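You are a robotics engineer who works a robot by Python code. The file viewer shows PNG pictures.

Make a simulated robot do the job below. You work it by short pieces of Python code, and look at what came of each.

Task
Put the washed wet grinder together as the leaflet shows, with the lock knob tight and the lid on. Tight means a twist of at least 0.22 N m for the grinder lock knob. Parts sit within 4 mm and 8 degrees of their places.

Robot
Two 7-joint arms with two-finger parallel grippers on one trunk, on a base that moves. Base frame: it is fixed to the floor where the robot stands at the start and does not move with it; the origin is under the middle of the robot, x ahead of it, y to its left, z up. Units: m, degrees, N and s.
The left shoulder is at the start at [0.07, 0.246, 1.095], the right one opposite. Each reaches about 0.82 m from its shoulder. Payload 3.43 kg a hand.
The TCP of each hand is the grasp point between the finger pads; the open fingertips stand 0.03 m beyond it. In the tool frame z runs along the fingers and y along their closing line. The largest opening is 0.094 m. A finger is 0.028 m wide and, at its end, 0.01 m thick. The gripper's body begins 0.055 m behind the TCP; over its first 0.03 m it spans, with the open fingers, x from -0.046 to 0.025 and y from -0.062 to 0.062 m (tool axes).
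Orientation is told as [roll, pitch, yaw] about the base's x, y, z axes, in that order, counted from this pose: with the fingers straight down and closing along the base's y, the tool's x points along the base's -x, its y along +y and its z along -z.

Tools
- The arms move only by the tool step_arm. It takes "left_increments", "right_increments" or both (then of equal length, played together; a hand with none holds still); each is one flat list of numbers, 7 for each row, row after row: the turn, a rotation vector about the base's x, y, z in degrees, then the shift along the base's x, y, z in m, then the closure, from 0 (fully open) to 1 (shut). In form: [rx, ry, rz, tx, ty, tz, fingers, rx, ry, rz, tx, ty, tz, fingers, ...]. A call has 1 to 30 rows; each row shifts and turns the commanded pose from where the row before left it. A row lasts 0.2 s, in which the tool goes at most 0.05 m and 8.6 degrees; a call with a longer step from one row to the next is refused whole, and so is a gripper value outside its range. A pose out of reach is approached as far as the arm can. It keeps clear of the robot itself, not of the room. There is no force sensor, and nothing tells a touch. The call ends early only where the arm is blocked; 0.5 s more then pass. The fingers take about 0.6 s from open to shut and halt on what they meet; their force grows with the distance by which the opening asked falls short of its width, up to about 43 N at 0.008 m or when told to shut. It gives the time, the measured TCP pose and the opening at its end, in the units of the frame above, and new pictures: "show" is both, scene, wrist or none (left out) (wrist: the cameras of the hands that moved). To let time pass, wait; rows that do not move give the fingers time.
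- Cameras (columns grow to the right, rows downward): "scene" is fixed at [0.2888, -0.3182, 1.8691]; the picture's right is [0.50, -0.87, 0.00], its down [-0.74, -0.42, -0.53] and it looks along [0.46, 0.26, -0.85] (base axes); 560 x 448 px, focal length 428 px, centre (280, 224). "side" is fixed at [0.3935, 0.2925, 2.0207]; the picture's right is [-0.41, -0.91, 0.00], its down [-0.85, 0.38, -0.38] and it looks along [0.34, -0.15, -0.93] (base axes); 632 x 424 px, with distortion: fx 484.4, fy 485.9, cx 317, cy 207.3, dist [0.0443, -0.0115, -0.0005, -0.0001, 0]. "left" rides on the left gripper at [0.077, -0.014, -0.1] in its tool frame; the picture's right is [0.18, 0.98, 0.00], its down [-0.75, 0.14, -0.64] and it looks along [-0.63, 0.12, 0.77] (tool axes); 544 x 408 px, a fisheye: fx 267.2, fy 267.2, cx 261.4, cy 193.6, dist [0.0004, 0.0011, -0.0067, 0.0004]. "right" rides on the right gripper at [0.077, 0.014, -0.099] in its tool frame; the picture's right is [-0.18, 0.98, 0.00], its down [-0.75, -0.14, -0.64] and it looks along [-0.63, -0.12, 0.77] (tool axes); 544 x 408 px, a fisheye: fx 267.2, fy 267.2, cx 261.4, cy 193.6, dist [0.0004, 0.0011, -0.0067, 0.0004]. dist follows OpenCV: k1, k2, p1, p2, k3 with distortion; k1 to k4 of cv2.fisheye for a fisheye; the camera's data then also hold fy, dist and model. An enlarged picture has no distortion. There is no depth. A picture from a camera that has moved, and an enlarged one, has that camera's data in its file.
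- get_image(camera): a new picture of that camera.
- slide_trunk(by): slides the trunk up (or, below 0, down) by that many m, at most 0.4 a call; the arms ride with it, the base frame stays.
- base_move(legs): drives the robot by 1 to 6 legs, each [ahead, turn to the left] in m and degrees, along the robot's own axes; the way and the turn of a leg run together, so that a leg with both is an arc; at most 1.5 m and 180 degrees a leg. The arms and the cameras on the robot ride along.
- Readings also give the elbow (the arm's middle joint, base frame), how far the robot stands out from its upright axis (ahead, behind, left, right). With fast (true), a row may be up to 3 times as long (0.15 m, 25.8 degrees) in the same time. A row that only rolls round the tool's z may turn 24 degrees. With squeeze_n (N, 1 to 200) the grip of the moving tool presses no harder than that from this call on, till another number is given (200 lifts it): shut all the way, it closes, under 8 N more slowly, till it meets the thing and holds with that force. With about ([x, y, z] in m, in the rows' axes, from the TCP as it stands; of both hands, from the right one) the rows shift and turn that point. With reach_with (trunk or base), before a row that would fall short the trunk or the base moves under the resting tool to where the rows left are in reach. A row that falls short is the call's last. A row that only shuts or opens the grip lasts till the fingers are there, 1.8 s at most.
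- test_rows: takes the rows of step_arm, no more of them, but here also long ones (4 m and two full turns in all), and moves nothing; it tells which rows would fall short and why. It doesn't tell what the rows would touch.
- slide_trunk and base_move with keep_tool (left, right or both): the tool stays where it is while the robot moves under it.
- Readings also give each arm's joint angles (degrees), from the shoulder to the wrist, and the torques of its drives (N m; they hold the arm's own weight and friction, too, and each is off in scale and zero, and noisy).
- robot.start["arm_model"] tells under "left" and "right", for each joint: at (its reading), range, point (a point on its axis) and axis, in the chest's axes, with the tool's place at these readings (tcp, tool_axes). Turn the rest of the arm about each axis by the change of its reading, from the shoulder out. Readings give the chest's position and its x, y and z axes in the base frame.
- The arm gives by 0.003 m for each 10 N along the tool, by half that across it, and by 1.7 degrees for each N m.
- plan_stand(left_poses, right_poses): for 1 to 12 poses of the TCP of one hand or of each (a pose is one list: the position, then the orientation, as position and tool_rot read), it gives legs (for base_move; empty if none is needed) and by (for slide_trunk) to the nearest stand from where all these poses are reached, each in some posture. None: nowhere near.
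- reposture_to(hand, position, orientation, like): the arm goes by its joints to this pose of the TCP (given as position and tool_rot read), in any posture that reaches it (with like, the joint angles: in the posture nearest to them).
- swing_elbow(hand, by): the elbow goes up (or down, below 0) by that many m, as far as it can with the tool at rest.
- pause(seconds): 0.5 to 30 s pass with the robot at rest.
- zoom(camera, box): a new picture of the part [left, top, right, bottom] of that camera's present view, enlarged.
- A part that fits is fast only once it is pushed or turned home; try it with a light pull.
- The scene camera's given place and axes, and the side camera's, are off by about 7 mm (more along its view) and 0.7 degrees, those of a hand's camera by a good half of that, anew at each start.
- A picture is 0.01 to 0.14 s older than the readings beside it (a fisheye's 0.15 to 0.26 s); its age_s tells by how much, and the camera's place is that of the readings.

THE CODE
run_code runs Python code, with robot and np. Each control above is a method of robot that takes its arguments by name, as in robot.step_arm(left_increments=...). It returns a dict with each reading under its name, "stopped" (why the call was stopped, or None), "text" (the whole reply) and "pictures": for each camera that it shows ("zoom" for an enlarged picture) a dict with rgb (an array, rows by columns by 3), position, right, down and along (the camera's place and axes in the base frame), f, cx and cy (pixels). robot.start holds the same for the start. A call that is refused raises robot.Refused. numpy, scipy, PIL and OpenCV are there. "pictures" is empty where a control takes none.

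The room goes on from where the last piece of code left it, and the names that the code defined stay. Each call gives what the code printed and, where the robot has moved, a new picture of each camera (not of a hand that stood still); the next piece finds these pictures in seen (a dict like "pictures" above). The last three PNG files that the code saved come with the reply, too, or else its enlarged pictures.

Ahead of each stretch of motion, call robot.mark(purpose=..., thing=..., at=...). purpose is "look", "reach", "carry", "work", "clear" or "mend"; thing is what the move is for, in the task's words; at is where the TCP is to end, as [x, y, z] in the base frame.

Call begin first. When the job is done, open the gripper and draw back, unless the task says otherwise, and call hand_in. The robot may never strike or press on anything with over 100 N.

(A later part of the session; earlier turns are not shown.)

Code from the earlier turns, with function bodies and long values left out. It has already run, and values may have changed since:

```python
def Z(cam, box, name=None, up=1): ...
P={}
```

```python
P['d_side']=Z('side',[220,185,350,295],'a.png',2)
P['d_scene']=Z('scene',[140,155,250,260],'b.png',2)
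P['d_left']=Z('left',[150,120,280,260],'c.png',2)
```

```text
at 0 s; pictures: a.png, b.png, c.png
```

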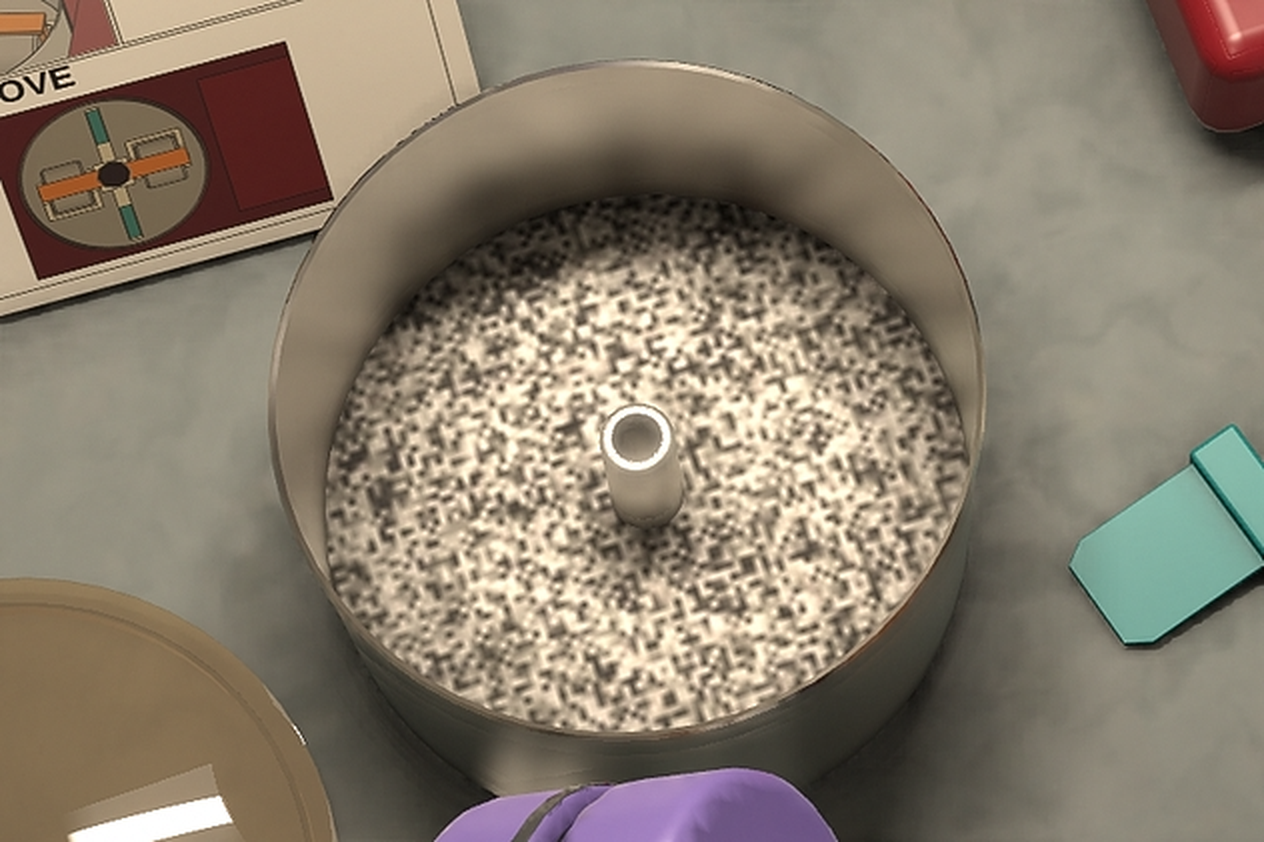

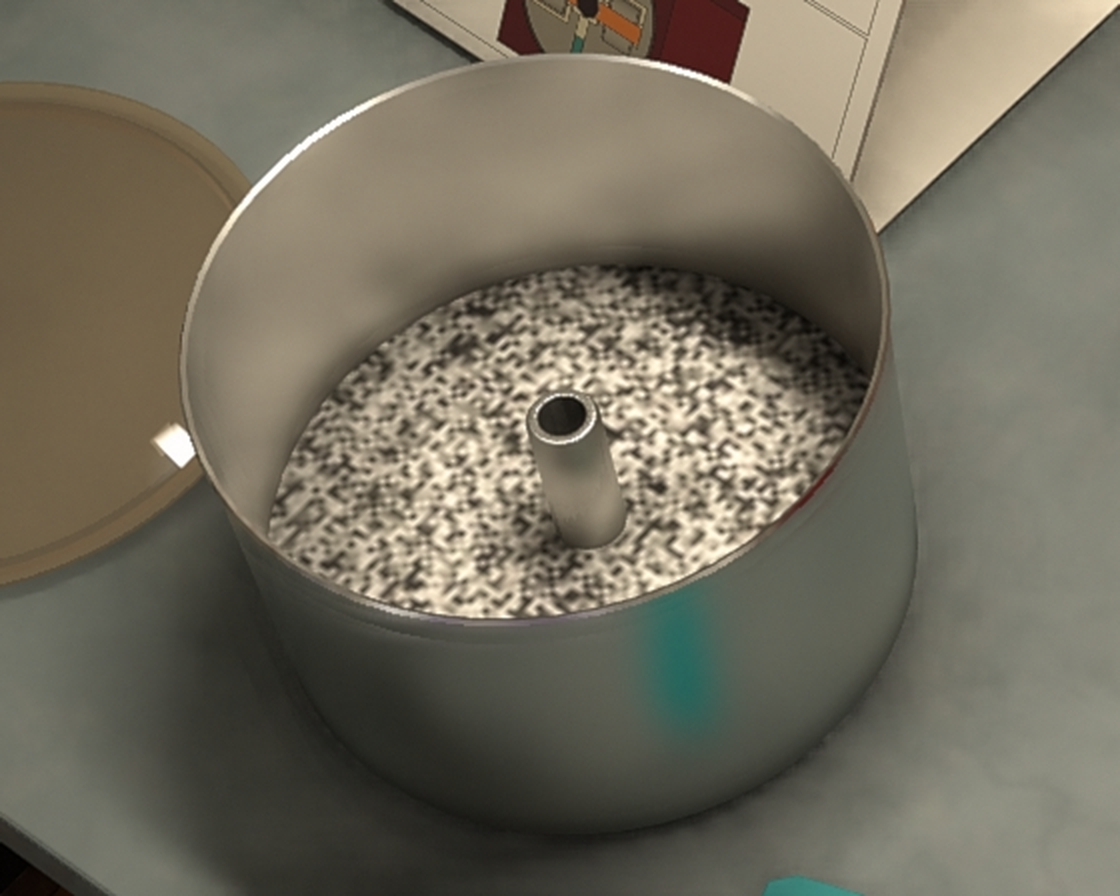

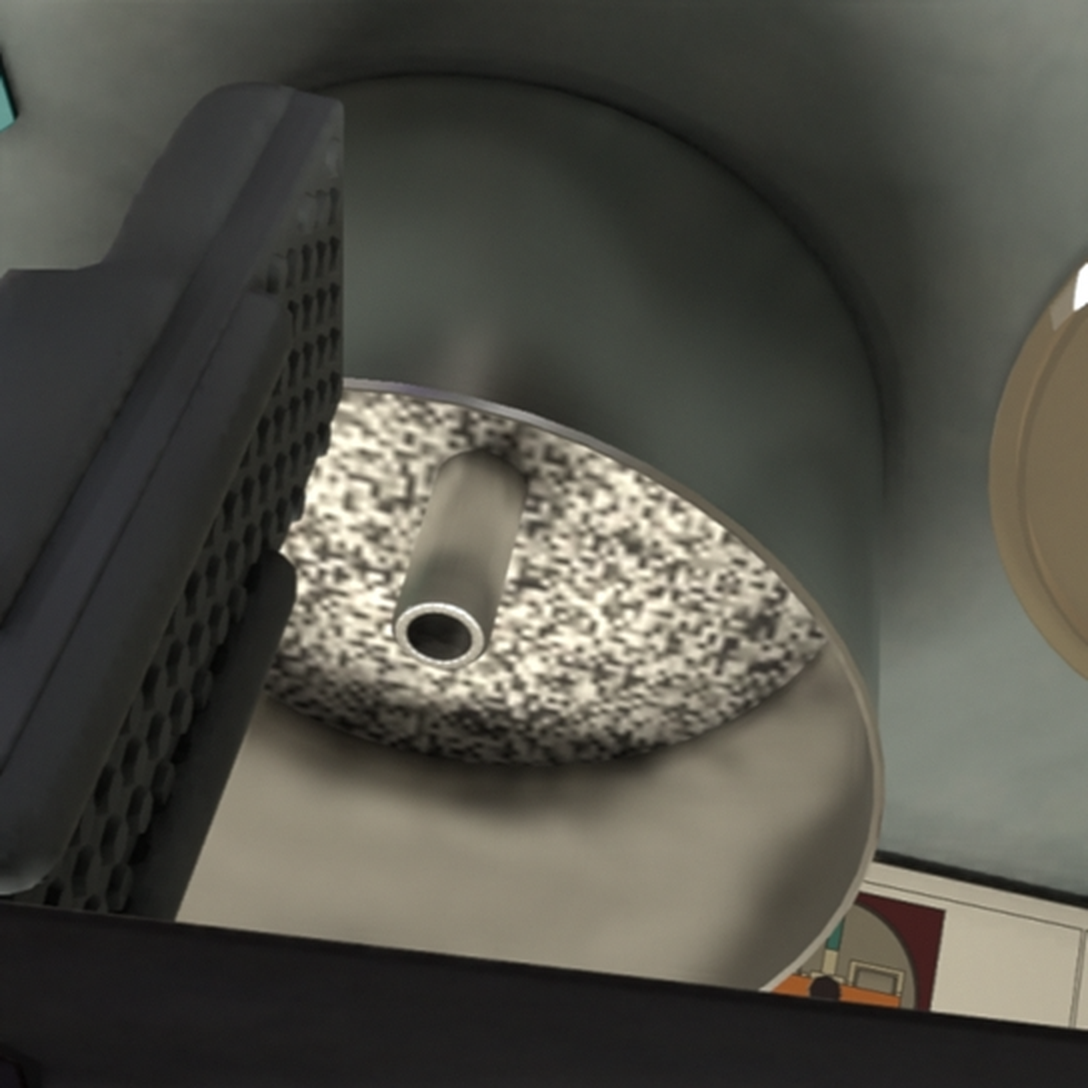

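```python
P['b_side']=Z('side',[245,115,340,190],'a.png',2)
P['b_scene']=Z('scene',[245,140,335,210],'b.png',2)
P['w_side']=Z('side',[335,195,435,285],'c.png',2)
```

```text
at 0 s; pictures: a.png, b.png, c.png
```

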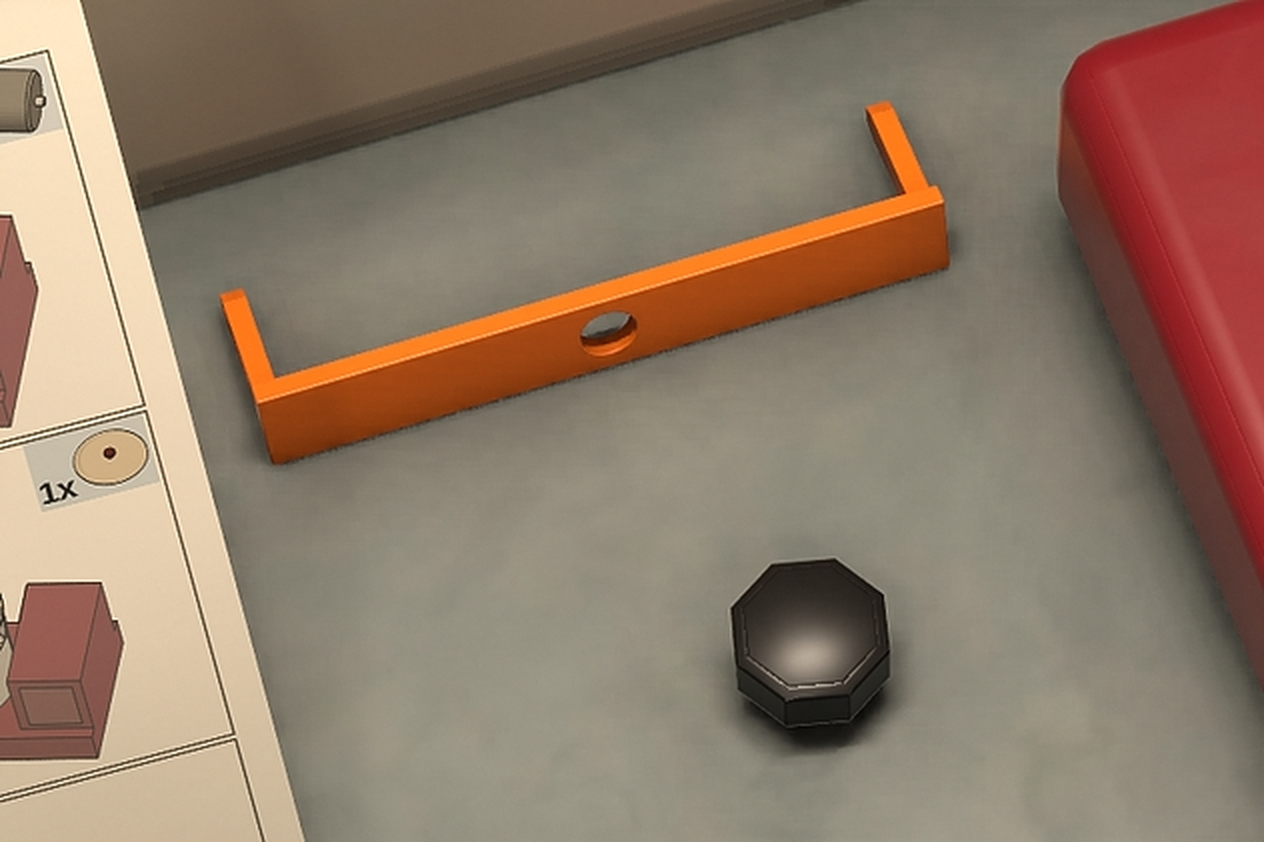

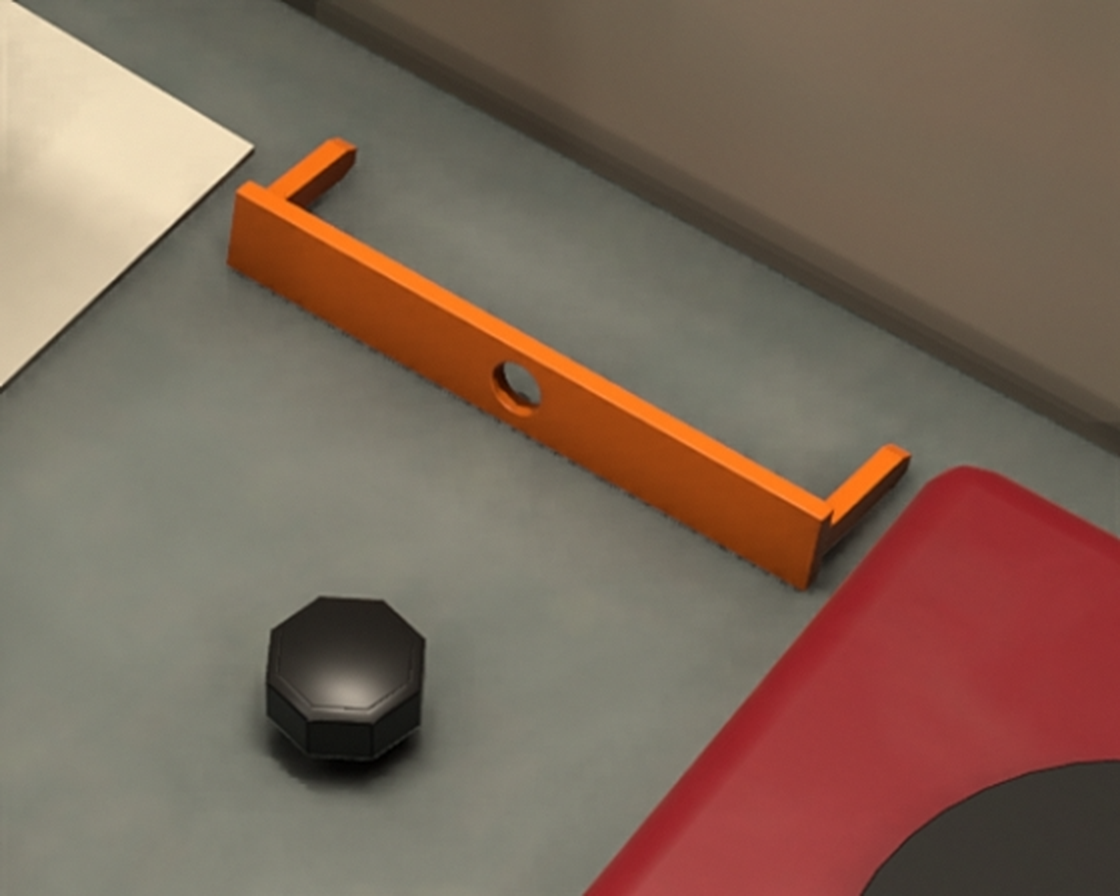

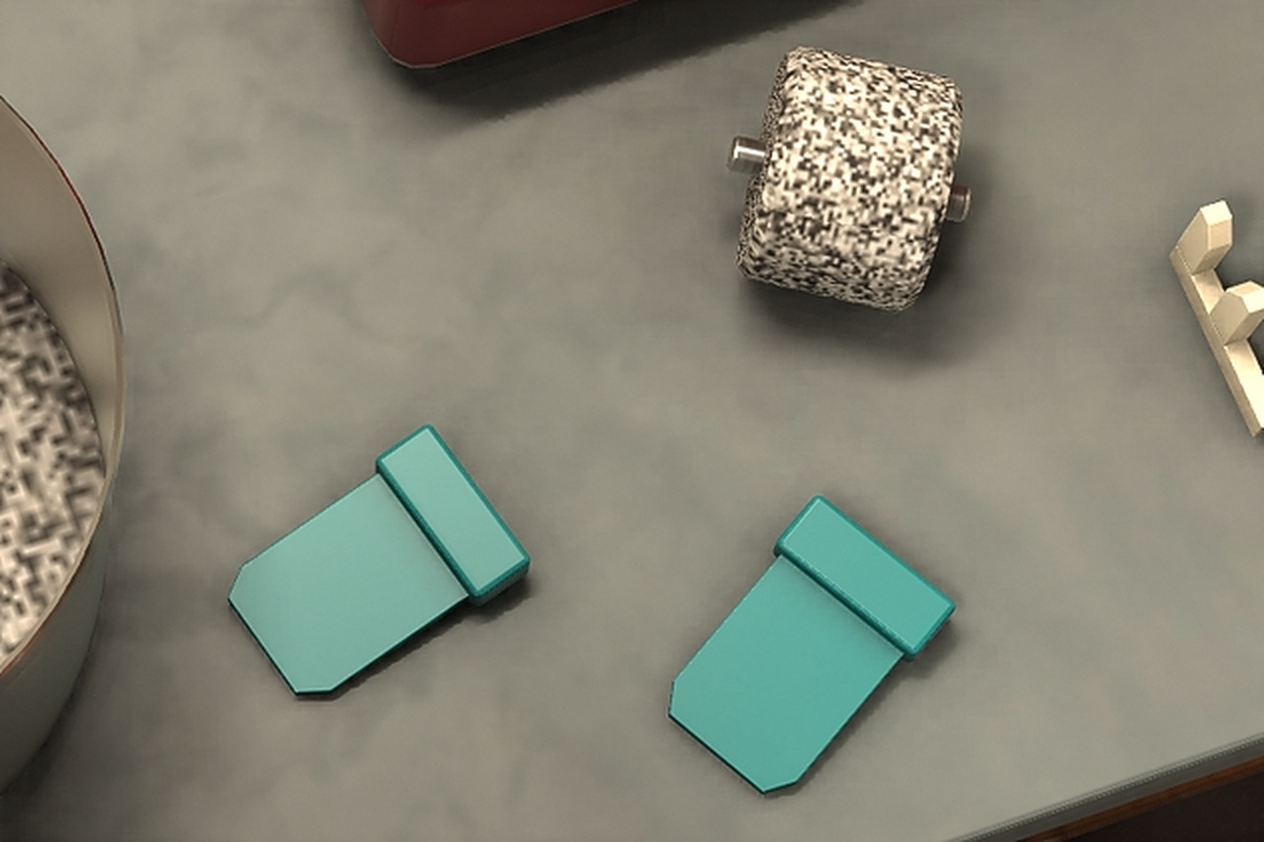

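```python
P['w_scene']=Z('scene',[208,240,318,325],'a.png',2)
P['l_side']=Z('side',[95,245,260,360],'b.png',2)
P['l_scene']=Z('scene',[75,115,175,235],'c.png',2)
```

```text
at 0 s; pictures: a.png, b.png, c.png
```

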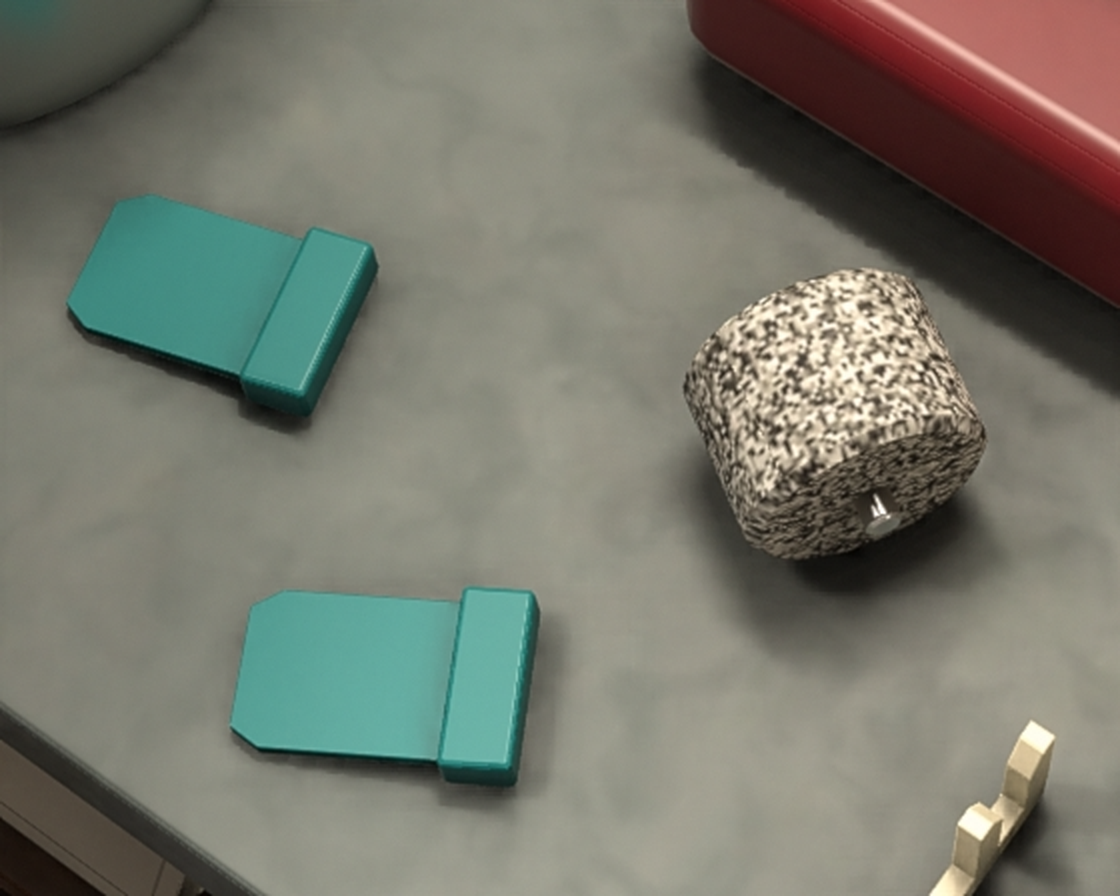

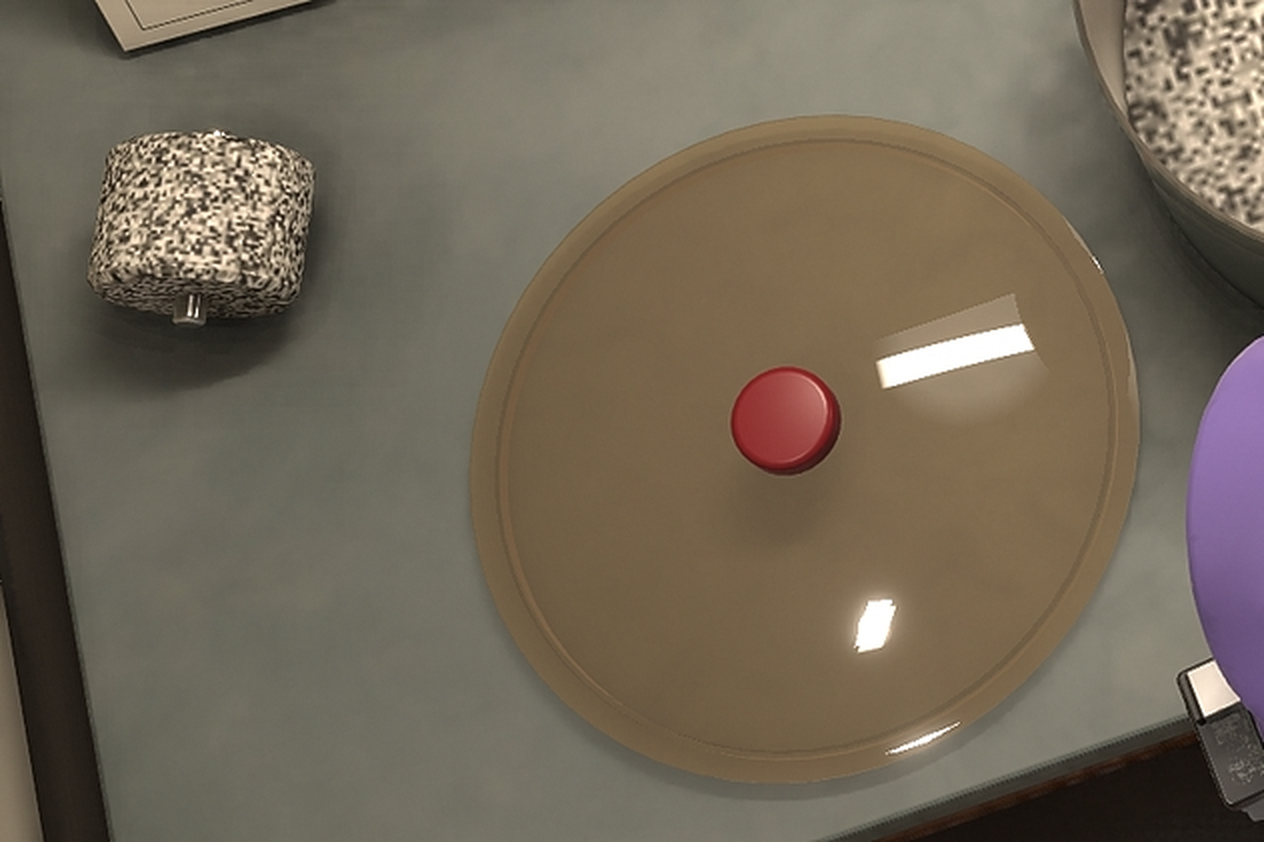

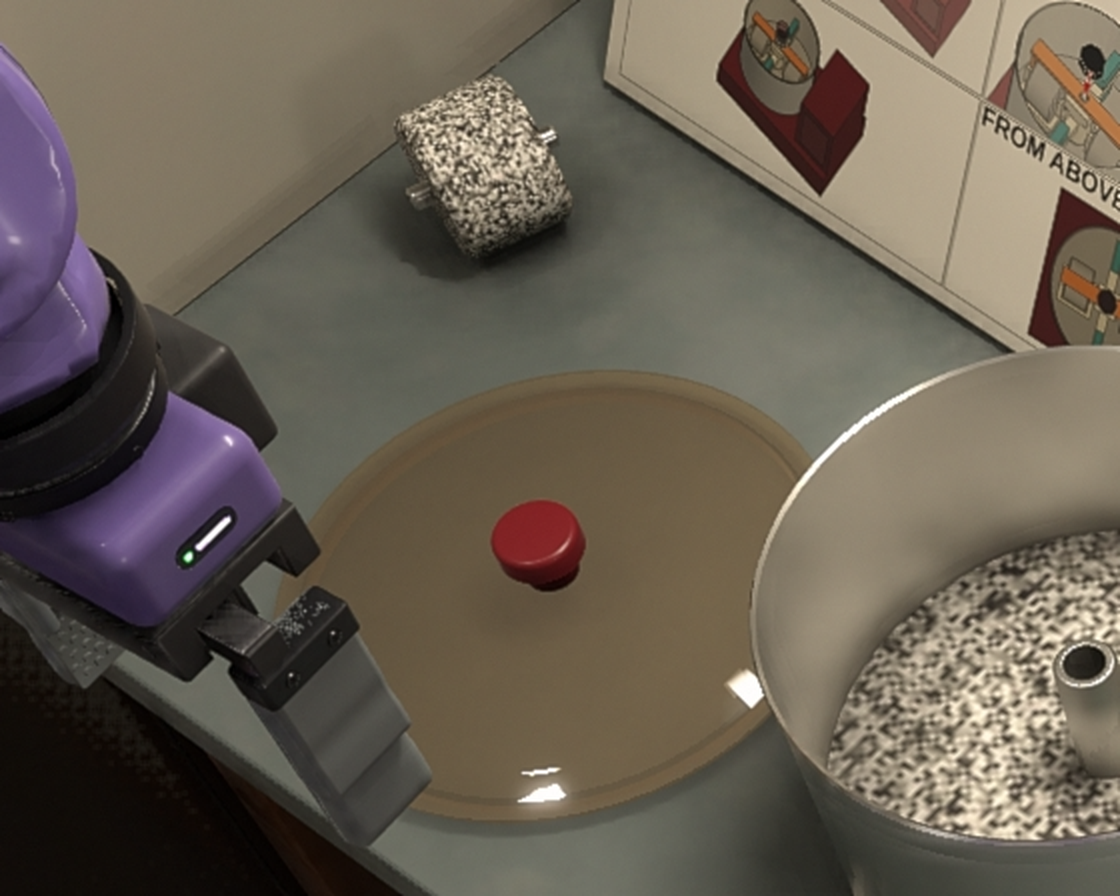

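```python
P['w_left']=Z('left',[35,65,155,175],'a.png',2)
P['l_left']=Z('left',[265,120,390,230],'b.png',2)
P['l_right']=Z('right',[435,130,530,235],'c.png',2)
print(robot.start['arm_model'])
```

```text
{'left': {'at': [163.72, 2.0, -4.17, 83.49, 28.32, -96.02, 24.63], 'range': [[-66.0, 170.0], [-23.0, 147.0], [-147.0, 147.0], [2.0, 144.0], [-164.0, 164.0], [-164.0, 164.0], [-172.0, 172.0]], 'point': [[0.0699, 0.1771, 0.0001], [0.0699, 0.2463, 0.0001], [0.0942, 0.2493, 0.0834], [0.1793, 0.2586, 0.2695], [0.2895, 0.2675, 0.2804], [0.5129, 0.2848, 0.2414], [0.5129, 0.2848, 0.1864]], 'axis': [[0.0, -1.0, 0.0], [-0.9599, 0.0, 0.2802], [-0.2801, -0.0349, -0.9593], [-0.0796, 0.9967, -0.0131], [-0.9823, -0.0762, 0.1713], [-0.3609, -0.7871, 0.5003], [-0.0002, 0.0002, 1.0]], 'slides': [False, False, False, False, False, False, False], 'tcp': [0.5129, 0.2848, 0.0514], 'tool_axes': [[-1.0, 0.0, -0.0002], [0.0, 1.0, -0.0002], [0.0002, -0.0002, -1.0]]}, 'right': {'at': [156.82, 38.56, 70.82, 104.21, 98.51, 129.08, -163.32], 'range': [[-66.0, 170.0], [-23.0, 147.0], [-147.0, 147.0], [2.0, 144.0], [-164.0, 164.0], [-164.0, 164.0], [-172.0, 172.0]], 'point': [[0.0699, -0.1771, 0.0001], [0.0699, -0.2463, 0.0001], [0.0966, -0.3004, 0.0625], [0.1748, -0.4049, 0.2204], [0.2348, -0.3244, 0.2679], [0.3353, -0.1268, 0.3187], [0.3354, -0.1268, 0.2637]], 'axis': [[0.0, -1.0, 0.0], [0.9193, 0.0, -0.3936], [0.3077, -0.6234, 0.7188], [-0.7877, 0.2569, 0.56], [0.4419, 0.8689, 0.223], [-0.2476, 0.8299, -0.5001], [0.0005, 0.0003, -1.0]], 'slides': [False, False, False, False, False, False, False], 'tcp': [0.3354, -0.1267, 0.1287], 'tool_axes': [[-1.0, 0.0009, -0.0005], [0.0009, 1.0, 0.0003], [0.0005, 0.0003, -1.0]]}}
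at 0 s; pictures: a.png, b.png, c.png
```

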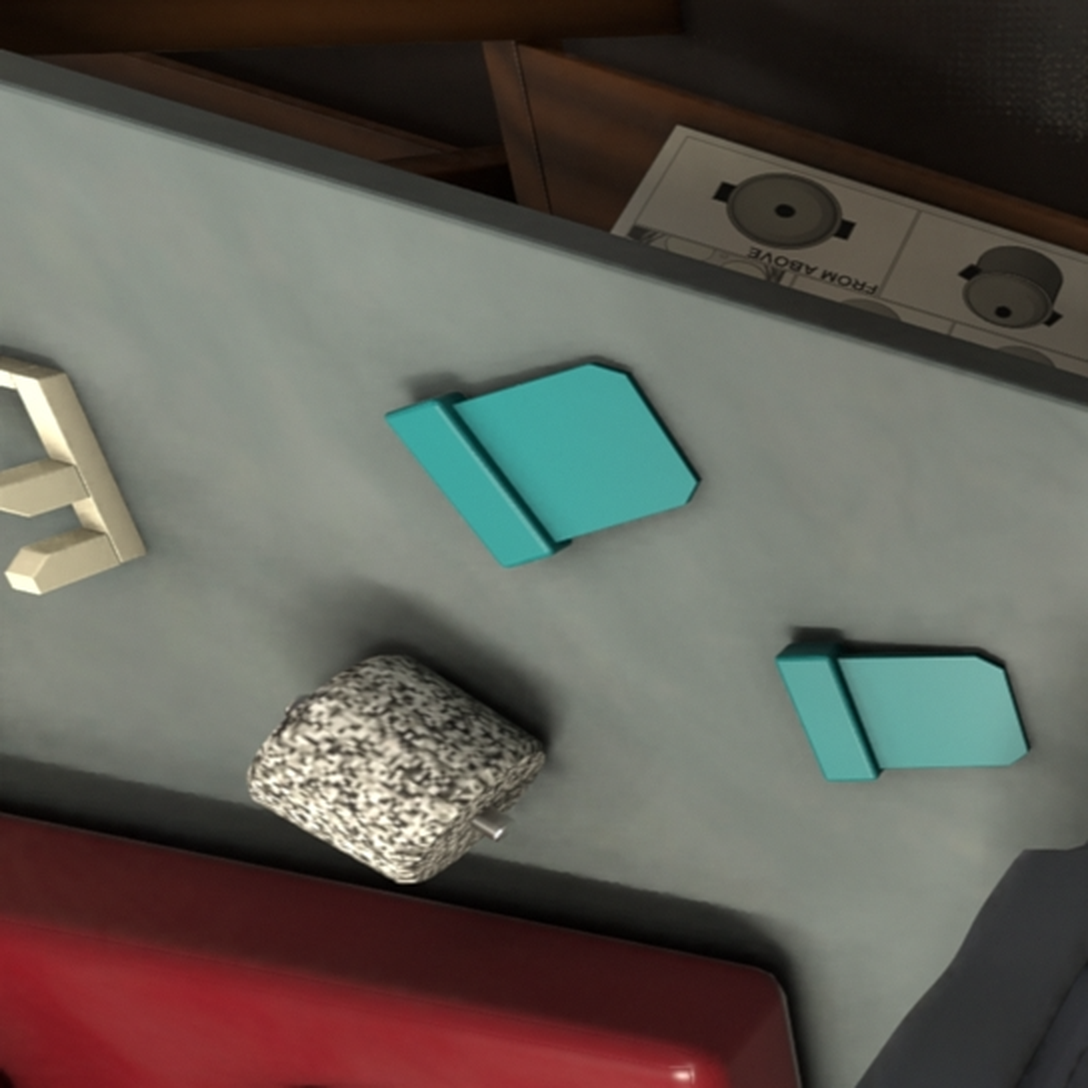

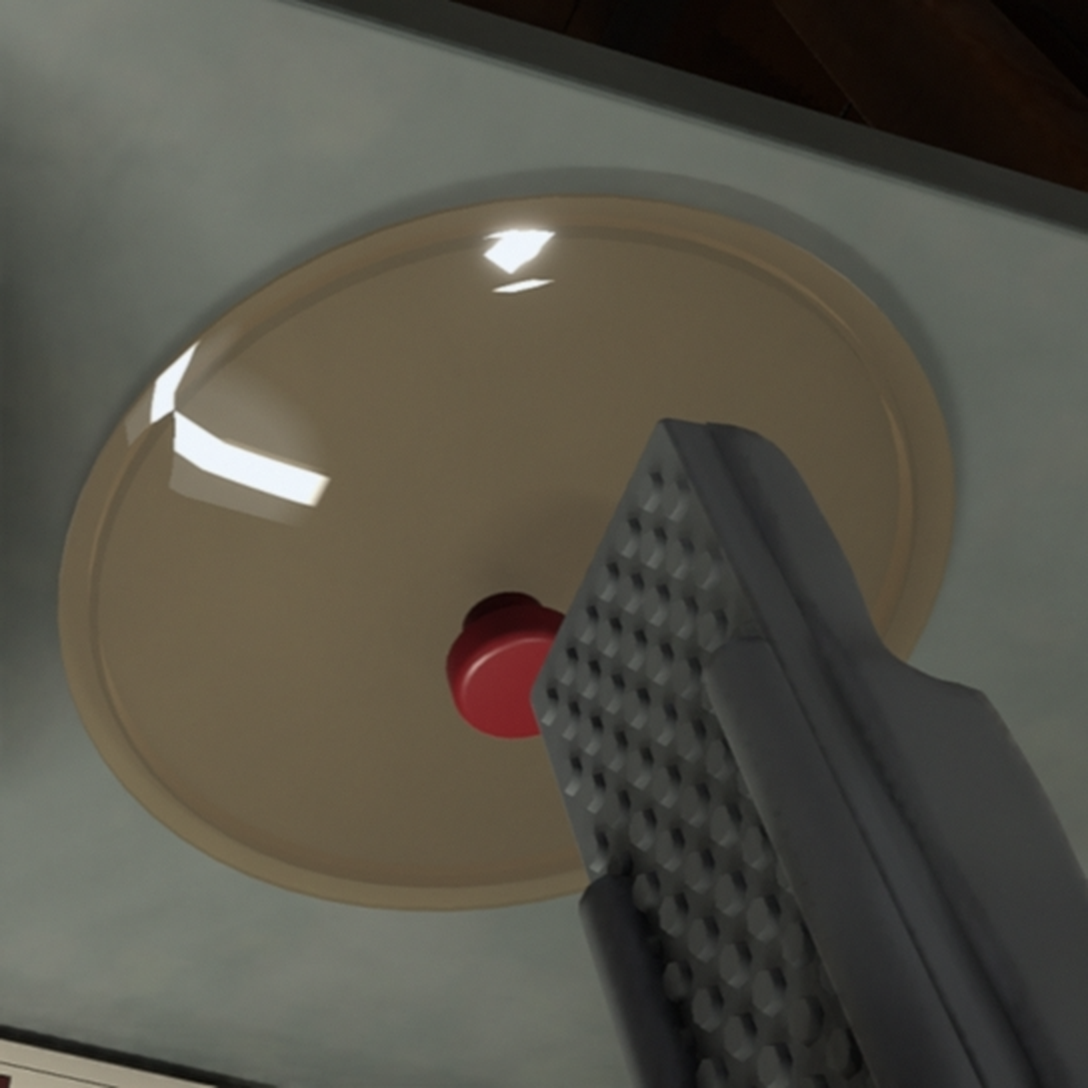

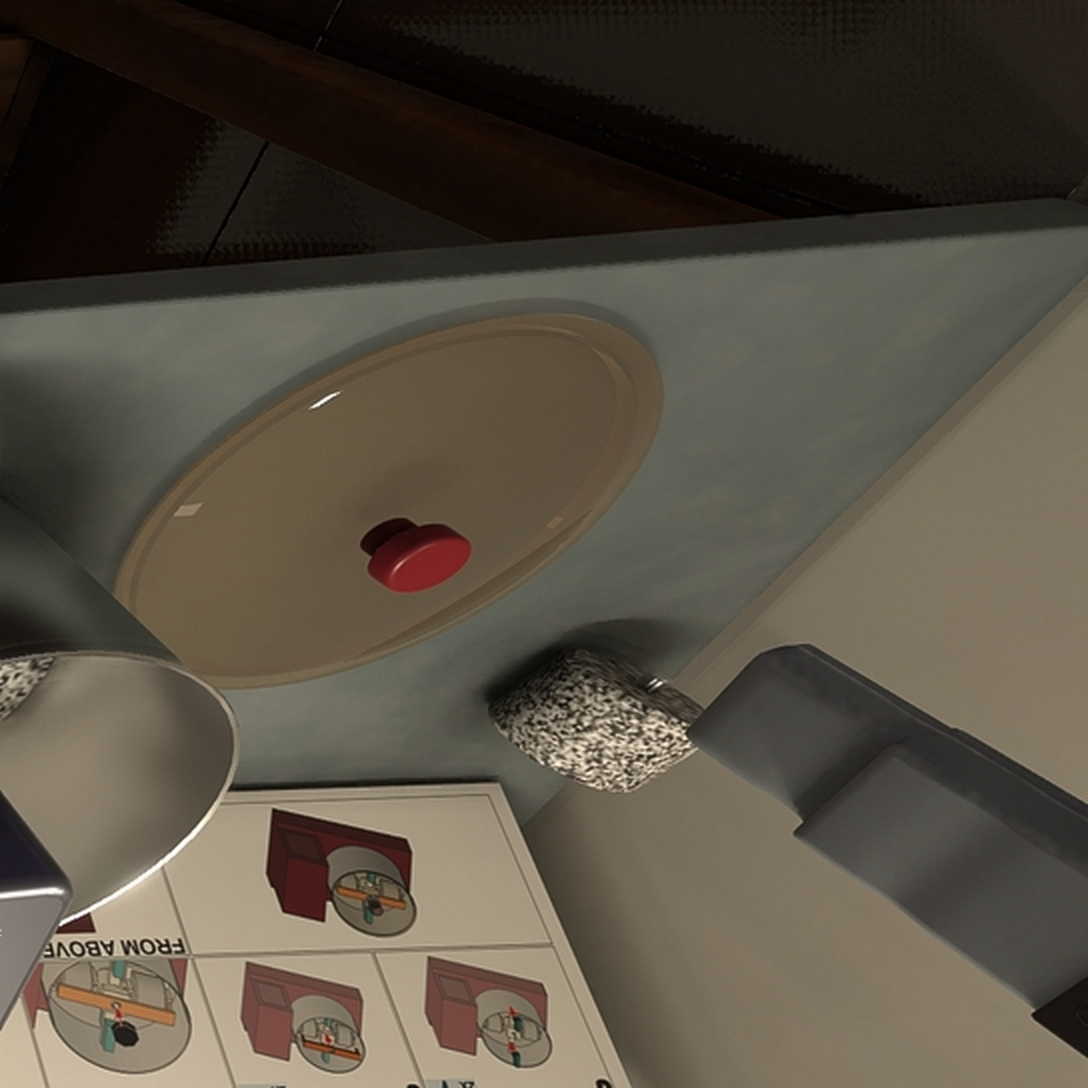

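```python
from scipy.spatial.transform import Rotation as Rot
from scipy.optimize import least_squares
np.set_printoptions(precision=4, suppress=True, linewidth=160)
for k,p in P.items():
    print(k, p['position'], p['right'], p['down'], p['along'], p['f'], p['cx'], p['cy'], p['rgb'].shape, [x for x in p if x not in('position','right','down','along','f','cx','cy','rgb')])
for k,p in robot.start['pictures'].items():
    print(k, {a:b for a,b in p.items() if a!='rgb'})
```

```text
h_side [0.3935 0.2925 2.0207] [-0.4075 -0.9132  0.    ] [-0.8457  0.3773 -0.3774] [ 0.3447 -0.1538 -0.926 ] 2414.2 -491.7 184.8 (421, 632, 3) ['age_s']
h_scene [ 0.2888 -0.3182  1.8691] [ 0.4971 -0.8677  0.    ] [-0.7375 -0.4225 -0.5269] [ 0.4572  0.2619 -0.8499] 2232.0 -16.9 -354.2 (448, 560, 3) ['age_s']
h_right [ 0.2581 -0.1121  1.3246] [ 0.1852  0.9827 -0.0004] [ 0.7532 -0.1418  0.6424] [ 0.6312 -0.1193 -0.7663] 1464.8 496.0 263.6 (544, 544, 3) ['age_s']
s_side [0.3935 0.2925 2.0207] [-0.4075 -0.9132  0.    ] [-0.8457  0.3773 -0.3774] [ 0.3447 -0.1538 -0.926 ] 2736.1 -109.3 602.7 (421, 632, 3) ['age_s']
s_scene [ 0.2888 -0.3182  1.8691] [ 0.4971 -0.8677  0.    ] [-0.7375 -0.4225 -0.5269] [ 0.4572  0.2619 -0.8499] 2666.0 -93.3 280.0 (448, 560, 3) ['age_s']
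s_left [0.4361 0.2715 1.2456] [-0.1828  0.9832  0.0002] [0.7536 0.14   0.6422] [ 0.6314  0.1175 -0.7666] 736.7 1032.2 108.4 (544, 544, 3) ['age_s']
d_side [0.3935 0.2925 2.0207] [-0.4075 -0.9132  0.    ] [-0.8457  0.3773 -0.3774] [ 0.3447 -0.1538 -0.926 ] 1862.7 438.6 85.5 (421, 632, 3) ['age_s']
d_scene [ 0.2888 -0.3182  1.8691] [ 0.4971 -0.8677  0.    ] [-0.7375 -0.4225 -0.5269] [ 0.4572  0.2619 -0.8499] 1828.1 642.7 294.4 (448, 560, 3) ['age_s']
d_left [0.4361 0.2715 1.2456] [-0.1828  0.9832  0.0002] [0.7536 0.14   0.6422] [ 0.6314  0.1175 -0.7666] 953.2 454.9 286.5 (544, 544, 3) ['age_s']
b_side [0.3935 0.2925 2.0207] [-0.4075 -0.9132  0.    ] [-0.8457  0.3773 -0.3774] [ 0.3447 -0.1538 -0.926 ] 2733.1 453.9 518.3 (421, 632, 3) ['age_s']
b_scene [ 0.2888 -0.3182  1.8691] [ 0.4971 -0.8677  0.    ] [-0.7375 -0.4225 -0.5269] [ 0.4572  0.2619 -0.8499] 2666.0 217.8 528.9 (448, 560, 3) ['age_s']
w_side [0.3935 0.2925 2.0207] [-0.4075 -0.9132  0.    ] [-0.8457  0.3773 -0.3774] [ 0.3447 -0.1538 -0.926 ] 2278.0 -3.3 57.4 (421, 632, 3) ['age_s']
w_scene [ 0.2888 -0.3182  1.8691] [ 0.4971 -0.8677  0.    ] [-0.7375 -0.4225 -0.5269] [ 0.4572  0.2619 -0.8499] 2181.3 366.5 -73.8 (448, 560, 3) ['age_s']
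l_side [0.3935 0.2925 2.0207] [-0.4075 -0.9132  0.    ] [-0.8457  0.3773 -0.3774] [ 0.3447 -0.1538 -0.926 ] 1786.9 826.4 -137.8 (421, 632, 3) ['age_s']
l_scene [ 0.2888 -0.3182  1.8691] [ 0.4971 -0.8677  0.    ] [-0.7375 -0.4225 -0.5269] [ 0.4572  0.2619 -0.8499] 1599.6 858.7 406.9 (448, 560, 3) ['age_s']
w_left [0.4361 0.2715 1.2456] [-0.1828  0.9832  0.0002] [0.7536 0.14   0.6422] [ 0.6314  0.1175 -0.7666] 624.6 807.2 524.0 (544, 544, 3) ['age_s']
l_left [0.4361 0.2715 1.2456] [-0.1828  0.9832  0.0002] [0.7536 0.14   0.6422] [ 0.6314  0.1175 -0.7666] 1038.3 -14.3 354.3 (544, 544, 3) ['age_s']
l_right [ 0.2581 -0.1121  1.3246] [ 0.1852  0.9827 -0.0004] [ 0.7532 -0.1418  0.6424] [ 0.6312 -0.1193 -0.7663] 607.2 -461.9 315.1 (544, 544, 3) ['age_s']
scene {'position': array([ 0.2888, -0.3182,  1.8691]), 'right': array([ 0.4971, -0.8677,  0.    ]), 'down': array([-0.7375, -0.4225, -0.5269]), 'along': array([ 0.4572,  0.2619, -0.8499]), 'f': 428.5, 'cx': 280.0, 'cy': 224.0, 'age_s': 0.043}
right {'position': array([ 0.2581, -0.1121,  1.3246]), 'right': array([ 0.1852,  0.9827, -0.0004]), 'down': array([ 0.7532, -0.1418,  0.6424]), 'along': array([ 0.6312, -0.1193, -0.7663]), 'f': 267.2, 'cx': 261.4, 'cy': 193.6, 'fy': 267.2, 'dist': array([ 0.0004,  0.0011, -0.0067,  0.0004]), 'model': 'fisheye', 'age_s': 0.202}
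left {'position': array([0.4361, 0.2715, 1.2456]), 'right': array([-0.1828,  0.9832,  0.0002]), 'down': array([0.7536, 0.14  , 0.6422]), 'along': array([ 0.6314,  0.1175, -0.7666]), 'f': 267.2, 'cx': 261.4, 'cy': 193.6, 'fy': 267.2, 'dist': array([ 0.0004,  0.0011, -0.0067,  0.0004]), 'model': 'fisheye', 'age_s': 0.163}
side {'position': array([0.3935, 0.2925, 2.0207]), 'right': array([-0.4075, -0.9132,  0.    ]), 'down': array([-0.8457,  0.3773, -0.3774]), 'along': array([ 0.3447, -0.1538, -0.926 ]), 'f': 484.4, 'cx': 317.0, 'cy': 207.3, 'fy': 485.9, 'dist': array([ 0.0443, -0.0115, -0.0005, -0.0001,  0.    ]), 'model': 'radial', 'age_s': 0.052}
at 0 s; pictures: none, as the robot has not moved
```

```python
CAMS=['scene','side','left','right']
OBS=[]   # (pic, cam, name, u, v, weight)
def camof(k):
    for c in CAMS:
        if k.endswith(c): return c
def add(k, d, s=2.0, w=1.0):
    for n,(u,v) in d.items(): OBS.append((k,camof(k),n,u/s,v/s,w))
CAL={c:np.zeros(6) for c in CAMS}
PN={}  # per-pose nuisance
def posekey(p): return tuple(np.round(np.r_[p['position'],p['along']],4))
def campose(p,cam,cal=None,pn=None):
    cal=CAL[cam] if cal is None else cal
    R=np.array([p['right'],p['down'],p['along']]).T
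    U,_,Vt=np.linalg.svd(R); R=U@Vt
    t=np.array(p['position'])+R@cal[:3]
    R=R@Rot.from_rotvec(cal[3:]).as_matrix()
    if pn is None: pn=PN.get(posekey(p))
    if pn is not None:
        t=t+pn[:3]; R=Rot.from_rotvec(pn[3:]).as_matrix()@R
    return R,t
def proj(k,X,cal=None,pn=None):
    p=P[k]; R,t=campose(p,camof(k),cal,pn)
    c=(np.asarray(X,float)-t)@R
    return np.stack([p['f']*c[...,0]/c[...,2]+p['cx'], p['f']*c[...,1]/c[...,2]+p['cy']],-1)
def ray(k,u,v,s=2.0):
    p=P[k]; R,t=campose(p,camof(k))
    d=R@np.array([(u/s-p['cx'])/p['f'],(v/s-p['cy'])/p['f'],1]); return t,d/np.linalg.norm(d)
def onz(k,u,v,z,s=2.0):
    t,d=ray(k,u,v,s); return t+d*(z-t[2])/d[2]
def tri(*obs,s=2.0,ret=False):
    A=np.zeros((3,3));b=np.zeros(3);rs=[]
    for k,u,v in obs:
        t,d=ray(k,u,v,s);M=np.eye(3)-np.outer(d,d);A+=M;b+=M@t;rs.append((t,M))
    X=np.linalg.solve(A,b)
    if ret: return X,[round(1000*np.linalg.norm(M@(X-t)),2) for t,M in rs]
    return X
add('h_side',dict(hFL=(559,336),hFR=(705,292),hNR=(773,430),hNL=(626,478),aFL=(447,96),aFR=(502,78),aNL=(781,766),aNR=(842,750)))
add('h_scene',dict(hFL=(541,293),hFR=(691,395),hNR=(601,539),hNL=(446,432),aFL=(747,94),aFR=(803,131),aNL=(289,788),aNR=(347,826)))
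add('h_right',dict(hNR=(394,597),hNL=(595,585),hFL=(627,729),hFR=(437,742),aNR=(385,201),aNL=(471,194),aFR=(576,916),aFL=(642,912)))
add('s_side',dict(tip=(679,152)));add('s_scene',dict(tip=(611,173)));add('s_left',dict(tip=(318,762)),w=0.5)
add('d_side',dict(tube=(636,437)));add('d_scene',dict(tube=(562,416)));add('d_left',dict(tube=(440,633)))
add('b_side',dict(bTL=(257,402),bTR=(943,203),bBL=(272,463),bBR=(949,265),knob=(810,622)))
add('b_scene',dict(bTL=(237,191),bTR=(823,519),bBL=(228,263),bBR=(805,589),knob=(346,653)))
add('l_side',dict(lid=(783,417)),w=.6);add('l_scene',dict(lid=(537,535)),w=.6);add('l_right',dict(lid=(424,562)),w=.6)
add('w_side',dict(w1a=(229,599),w1b=(297,692),w2a=(669,712),w2b=(763,792)))
add('w_scene',dict(w1a=(117,202),w1b=(69,303),w2a=(251,606),w2b=(231,727)))
add('w_left',dict(w1a=(1029,748),w1b=(1005,668),w2a=(699,483),w2b=(628,374)))
PTS={}
def BA(verbose=True, fixed={}):
    names=sorted({o[2] for o in OBS})
    for n in names:
        if n not in PTS: PTS[n]=tri(*[(o[0],o[3],o[4]) for o in OBS if o[2]==n],s=1)
    pk=sorted({posekey(P[o[0]]) for o in OBS if o[1] in('left','right')})
    x0=np.concatenate([CAL[c] for c in CAMS]+[PN.get(k,np.zeros(6)) for k in pk]+[PTS[n] for n in names])
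    ni={n:i for i,n in enumerate(names)}; pi={k:i for i,k in enumerate(pk)}
    groups={}
    for o in OBS: groups.setdefault(o[0],[]).append(o)
    G=[(k,CAMS.index(camof(k)),pi.get(posekey(P[k])) if camof(k) in('left','right') else None,np.array([ni[o[2]] for o in g]),np.array([[o[3],o[4]] for o in g]),np.array([o[5] for o in g])) for k,g in groups.items()]
    sig=np.array([[.004,.004,.007]+[np.radians(.45)]*3]*2+[[.0025]*3+[np.radians(.28)]*3]*2)
    sp=np.array([.0004]*3+[np.radians(.07)]*3)
    def res(x):
        cal=x[:24].reshape(4,6);pn=x[24:24+6*len(pk)].reshape(-1,6);X=x[24+6*len(pk):].reshape(-1,3)
        r=[]
        for k,ci,j,idx,uv,w in G:
            r.append(((proj(k,X[idx],cal[ci],pn[j] if j is not None else np.zeros(6))-uv)*w[:,None]/0.7).ravel())
        r.append((cal/sig).ravel()); r.append((pn/sp).ravel())
        for n,(v,s) in fixed.items(): r.append((X[ni[n]]-v)/s)
        return np.concatenate(r)
    s=least_squares(res,x0,x_scale=1e-3,loss='soft_l1',f_scale=2.5)
    x=s.x
    for i,c in enumerate(CAMS): CAL[c]=x[6*i:6*i+6]
    for k,i in pi.items(): PN[k]=x[24+6*i:30+6*i]
    X=x[24+6*len(pk):].reshape(-1,3)
    cov=np.linalg.inv(s.jac.T@s.jac); sd=np.sqrt(np.diag(cov))
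    for n in names: PTS[n]=X[ni[n]]
    if verbose:
        for i,c in enumerate(CAMS): print(c,CAL[c][:3]*1000,np.degrees(CAL[c][3:]),' sd',np.round(sd[6*i:6*i+3]*1000,1),np.round(np.degrees(sd[6*i+3:6*i+6]),2))
        for n in names:
            e=[(o[0],np.round(proj(o[0],PTS[n])-o[3:5],1).tolist()) for o in OBS if o[2]==n]
            j=24+6*len(pk)+3*ni[n]
            if verbose is True or n in verbose: print(n,PTS[n],np.round(sd[j:j+3]*1000,1),'max err',max(np.abs(a[1]).max() for a in e),[a for a in e if np.abs(a[1]).max()>1.5])
BA()
```

```text
scene [1.2987 1.9157 1.6705] [ 0.4335  0.273  -0.5105]  sd [2.9 2.9 3.9] [0.18 0.18 0.18]
side [-2.094  -1.6488 -7.4373] [-0.0344  0.1218  0.2516]  sd [3.5 3.1 4.4] [0.18 0.19 0.17]
left [-1.1132  0.3084 -2.9612] [ 0.2484 -0.1315 -0.124 ]  sd [2.2 2.1 2.3] [0.24 0.23 0.18]
right [ 1.6066 -1.3122  2.7077] [0.0476 0.0077 0.0218]  sd [2.1 2.1 2.1] [0.21 0.2  0.18]
aFL [ 0.7421 -0.2846  0.8556] [3.7 3.4 4.3] max err 0.4 []
aFR [ 0.7402 -0.3002  0.8561] [3.7 3.4 4.3] max err 0.3 []
aNL [ 0.5437 -0.2652  0.8545] [2.9 3.1 4.2] max err 2.3 [('h_side', [0.1, 2.0]), ('h_scene', [0.6, -2.3])]
aNR [ 0.5412 -0.2807  0.8568] [2.9 3.2 4.2] max err 0.9 []
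bBL [1.0499 0.1724 0.8142] [5.5 3.1 4.9] max err 0.3 []
bBR [ 1.0313 -0.0054  0.8155] [5.3 3.1 4.7] max err 0.1 []
bTL [1.0544 0.1718 0.8378] [5.4 3.1 4.7] max err 0.3 []
bTR [ 1.0364 -0.0059  0.838 ] [5.2 3.1 4.6] max err 0.3 []
hFL [ 0.6642 -0.2649  0.8776] [3.3 3.2 4. ] max err 0.3 []
hFR [ 0.6591 -0.3048  0.8791] [3.3 3.3 4.1] max err 0.3 []
hNL [ 0.624  -0.2605  0.8777] [3.2 3.1 4. ] max err 1.3 []
hNR [ 0.6196 -0.3013  0.8778] [3.2 3.3 4.1] max err 0.9 []
knob [0.9414 0.0726 0.8406] [4.7 2.8 4.4] max err 0.7 []
lid [0.7221 0.4597 0.854 ] [3.9 3.6 4.8] max err 0.5 []
tip [ 0.9081 -0.1498  1.0252] [4.1 2.9 3.4] max err 0.5 []
tube [0.76   0.2127 0.8988] [3.7 2.6 3.8] max err 0.3 []
w1a [0.6846 0.0918 0.8167] [3.4 2.5 4.3] max err 0.8 []
w1b [0.6536 0.0861 0.8157] [3.3 2.5 4.3] max err 0.7 []
w2a [ 0.6062 -0.0037  0.8169] [3.1 2.5 4.2] max err 0.3 []
w2b [ 0.5764 -0.0171  0.8161] [3.  2.5 4.2] max err 0.4 []
at 0 s; pictures: none, as the robot has not moved
```

```python
def T(n,*o):
    X,e=tri(*o,ret=True); print(n,X,e); return X
T('shaft base',('s_side',597,451),('s_scene',531,527),('s_left',648,428))
T('shaft shoulder',('s_side',650,256),('s_scene',583,294),('s_left',438,642))
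T('flat top',('s_side',665,206),('s_scene',597,236),('s_left',381,702))
T('tube base',('d_side',647,495),('d_scene',591,519),('d_left',481,479))
# fork prong tops
T('Lout far',('h_side',311,471),('h_scene',278,194),('h_right',939,600))
T('Lout near',('h_side',355,565),('h_scene',213,284),('h_right',926,502))
T('Lin far',('h_side',516,406),('h_scene',487,336),('h_right',667,620))
T('Lin near',('h_side',561,496),('h_scene',421,427),('h_right',648,521))
T('Rout far',('h_side',903,277),('h_scene',909,622),('h_right',148,654))
T('Rout near',('h_side',951,366),('h_scene',850,720),('h_right',116,560))
T('Lframe corner top',('h_side',360,703),('h_scene',131,413),('h_right',930,311))
T('Lframe corner in top',('h_side',587,624),('h_scene',361,569),('h_right',621,334))
T('Rframe corner top',('h_side',833,226),('h_scene',957,566),('h_right',193,659))
T('slot N in L',('h_side',718,591),('h_scene',427,612),('h_right',489,400))
T('slot N in R',('h_side',736,586),('h_scene',449,631),('h_right',466,402))
T('slot N out L',('h_side',793,747),('h_scene',322,779),('h_right',446,217))
T('slot N out R',('h_side',813,742),('h_scene',343,794),('h_right',418,219))
T('hole FL',('h_side',638,377),('h_scene',554,383),('h_right',548,676))
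T('hole FR',('h_side',684,363),('h_scene',603,417),('h_right',485,680))
T('hole NR',('h_side',696,387),('h_scene',586,441),('h_right',479,654))
T('hole NL',('h_side',649,402),('h_scene',537,408),('h_right',542,650))
T('block NL bottom',('h_side',611,497),('h_scene',441,457),('h_right',601,535))
T('r1 pin L',('w_side',735,153),('w_left',501,829))
T('r1 pin R',('w_side',962,205),('w_scene',881,523))
T('r2 pin N',('l_side',189,317),('l_scene',412,198))
T('w1 head',('w_side',429,426),('w_scene',374,246),('w_left',826,779))
T('w1 head',('w_side',528,561),('w_scene',303,396),('w_left',779,657))
T('w1 head',('w_side',378,463),('w_scene',314,229),('w_left',877,777))
T('w1 head',('w_side',476,597),('w_scene',245,375),('w_left',832,656))
T('w2 head',('w_side',819,496),('w_scene',534,592),('w_left',507,566))
T('w2 head',('w_side',954,606),('w_scene',513,768),('w_left',388,415))
T('w2 head',('w_side',778,547),('w_scene',466,589),('w_left',555,553))
T('w2 head',('w_side',912,655),('w_scene',442,763),('w_left',438,399))
T('leg L',('b_side',232,292),('b_scene',339,141))
T('leg R',('b_side',878,105),('b_scene',896,447))
T('bar back top L',('b_side',253,386),('b_scene',250,182))
T('bar back top R',('b_side',937,187),('b_scene',833,510))
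```

```text
shaft base [ 0.9078 -0.15    0.8979] [np.float64(0.4), np.float64(0.52), np.float64(0.3)]
shaft shoulder [ 0.9076 -0.1495  0.9852] [np.float64(0.5), np.float64(0.55), np.float64(0.53)]
flat top [ 0.9077 -0.1495  1.0054] [np.float64(0.44), np.float64(0.69), np.float64(0.86)]
tube base [0.7597 0.2125 0.8378] [np.float64(0.5), np.float64(0.69), np.float64(1.03)]
Lout far [ 0.6643 -0.1985  0.8511] [np.float64(0.23), np.float64(0.4), np.float64(0.35)]
Lout near [ 0.6368 -0.1957  0.8514] [np.float64(0.16), np.float64(0.33), np.float64(0.3)]
Lin far [ 0.6581 -0.257   0.8516] [np.float64(0.24), np.float64(0.16), np.float64(0.08)]
Lin near [ 0.631  -0.2539  0.8518] [np.float64(0.48), np.float64(0.33), np.float64(0.39)]
Rout far [ 0.6471 -0.3699  0.8513] [np.float64(0.47), np.float64(0.38), np.float64(0.5)]
Rout near [ 0.6203 -0.3671  0.8513] [np.float64(0.3), np.float64(0.35), np.float64(0.07)]
Lframe corner top [ 0.6092 -0.19    0.8221] [np.float64(0.19), np.float64(0.19), np.float64(0.21)]
Lframe corner in top [ 0.6032 -0.2551  0.8226] [np.float64(0.25), np.float64(0.3), np.float64(0.32)]
Rframe corner top [ 0.674  -0.3759  0.8235] [np.float64(0.25), np.float64(0.51), np.float64(0.55)]
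slot N in L [ 0.5912 -0.275   0.8566] [np.float64(0.2), np.float64(1.04), np.float64(0.92)]
slot N in R [ 0.5908 -0.2805  0.8556] [np.float64(0.21), np.float64(0.28), np.float64(0.18)]
slot N out L [ 0.5477 -0.271   0.8551] [np.float64(0.11), np.float64(0.21), np.float64(0.14)]
slot N out R [ 0.547  -0.2764  0.8552] [np.float64(0.36), np.float64(0.37), np.float64(0.04)]
hole FL [ 0.646  -0.2768  0.8784] [np.float64(0.19), np.float64(0.28), np.float64(0.17)]
hole FR [ 0.6446 -0.2898  0.8785] [np.float64(0.2), np.float64(0.25), np.float64(0.05)]
hole NR [ 0.6376 -0.2889  0.8784] [np.float64(0.21), np.float64(0.34), np.float64(0.18)]
hole NL [ 0.639  -0.276   0.8781] [np.float64(0.16), np.float64(0.25), np.float64(0.09)]
block NL bottom [ 0.6237 -0.2611  0.8623] [np.float64(0.13), np.float64(0.28), np.float64(0.27)]
r1 pin L [ 0.7342 -0.0868  0.8492] [np.float64(0.56), np.float64(0.56)]
r1 pin R [ 0.6956 -0.1374  0.8469] [np.float64(0.01), np.float64(0.01)]
r2 pin N [0.8365 0.6304 0.8479] [np.float64(0.71), np.float64(0.71)]
w1 head [0.7041 0.0213 0.8281] [np.float64(0.69), np.float64(0.42), np.float64(0.32)]
w1 head [0.6584 0.014  0.8266] [np.float64(0.41), np.float64(0.27), np.float64(0.16)]
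w1 head [0.7011 0.0386 0.8258] [np.float64(0.73), np.float64(0.49), np.float64(0.26)]
w1 head [0.656  0.0311 0.8246] [np.float64(0.76), np.float64(0.81), np.float64(0.06)]
w2 head [ 0.6417 -0.067   0.8278] [np.float64(0.3), np.float64(0.4), np.float64(0.1)]
w2 head [ 0.5992 -0.0865  0.8268] [np.float64(0.62), np.float64(0.77), np.float64(0.41)]
w2 head [ 0.6343 -0.0508  0.826 ] [np.float64(0.94), np.float64(0.49), np.float64(0.53)]
w2 head [ 0.5919 -0.0701  0.8256] [np.float64(0.83), np.float64(0.72), np.float64(0.57)]
leg L [1.0935 0.1646 0.8237] [np.float64(0.61), np.float64(0.61)]
leg R [ 1.0773 -0.0064  0.8228] [np.float64(0.24), np.float64(0.24)]
bar back top L [1.0595 0.171  0.8368] [np.float64(0.21), np.float64(0.21)]
bar back top R [ 1.0412 -0.0065  0.8372] [np.float64(0.27), np.float64(0.27)]
at 0 s; pictures: none, as the robot has not moved
```

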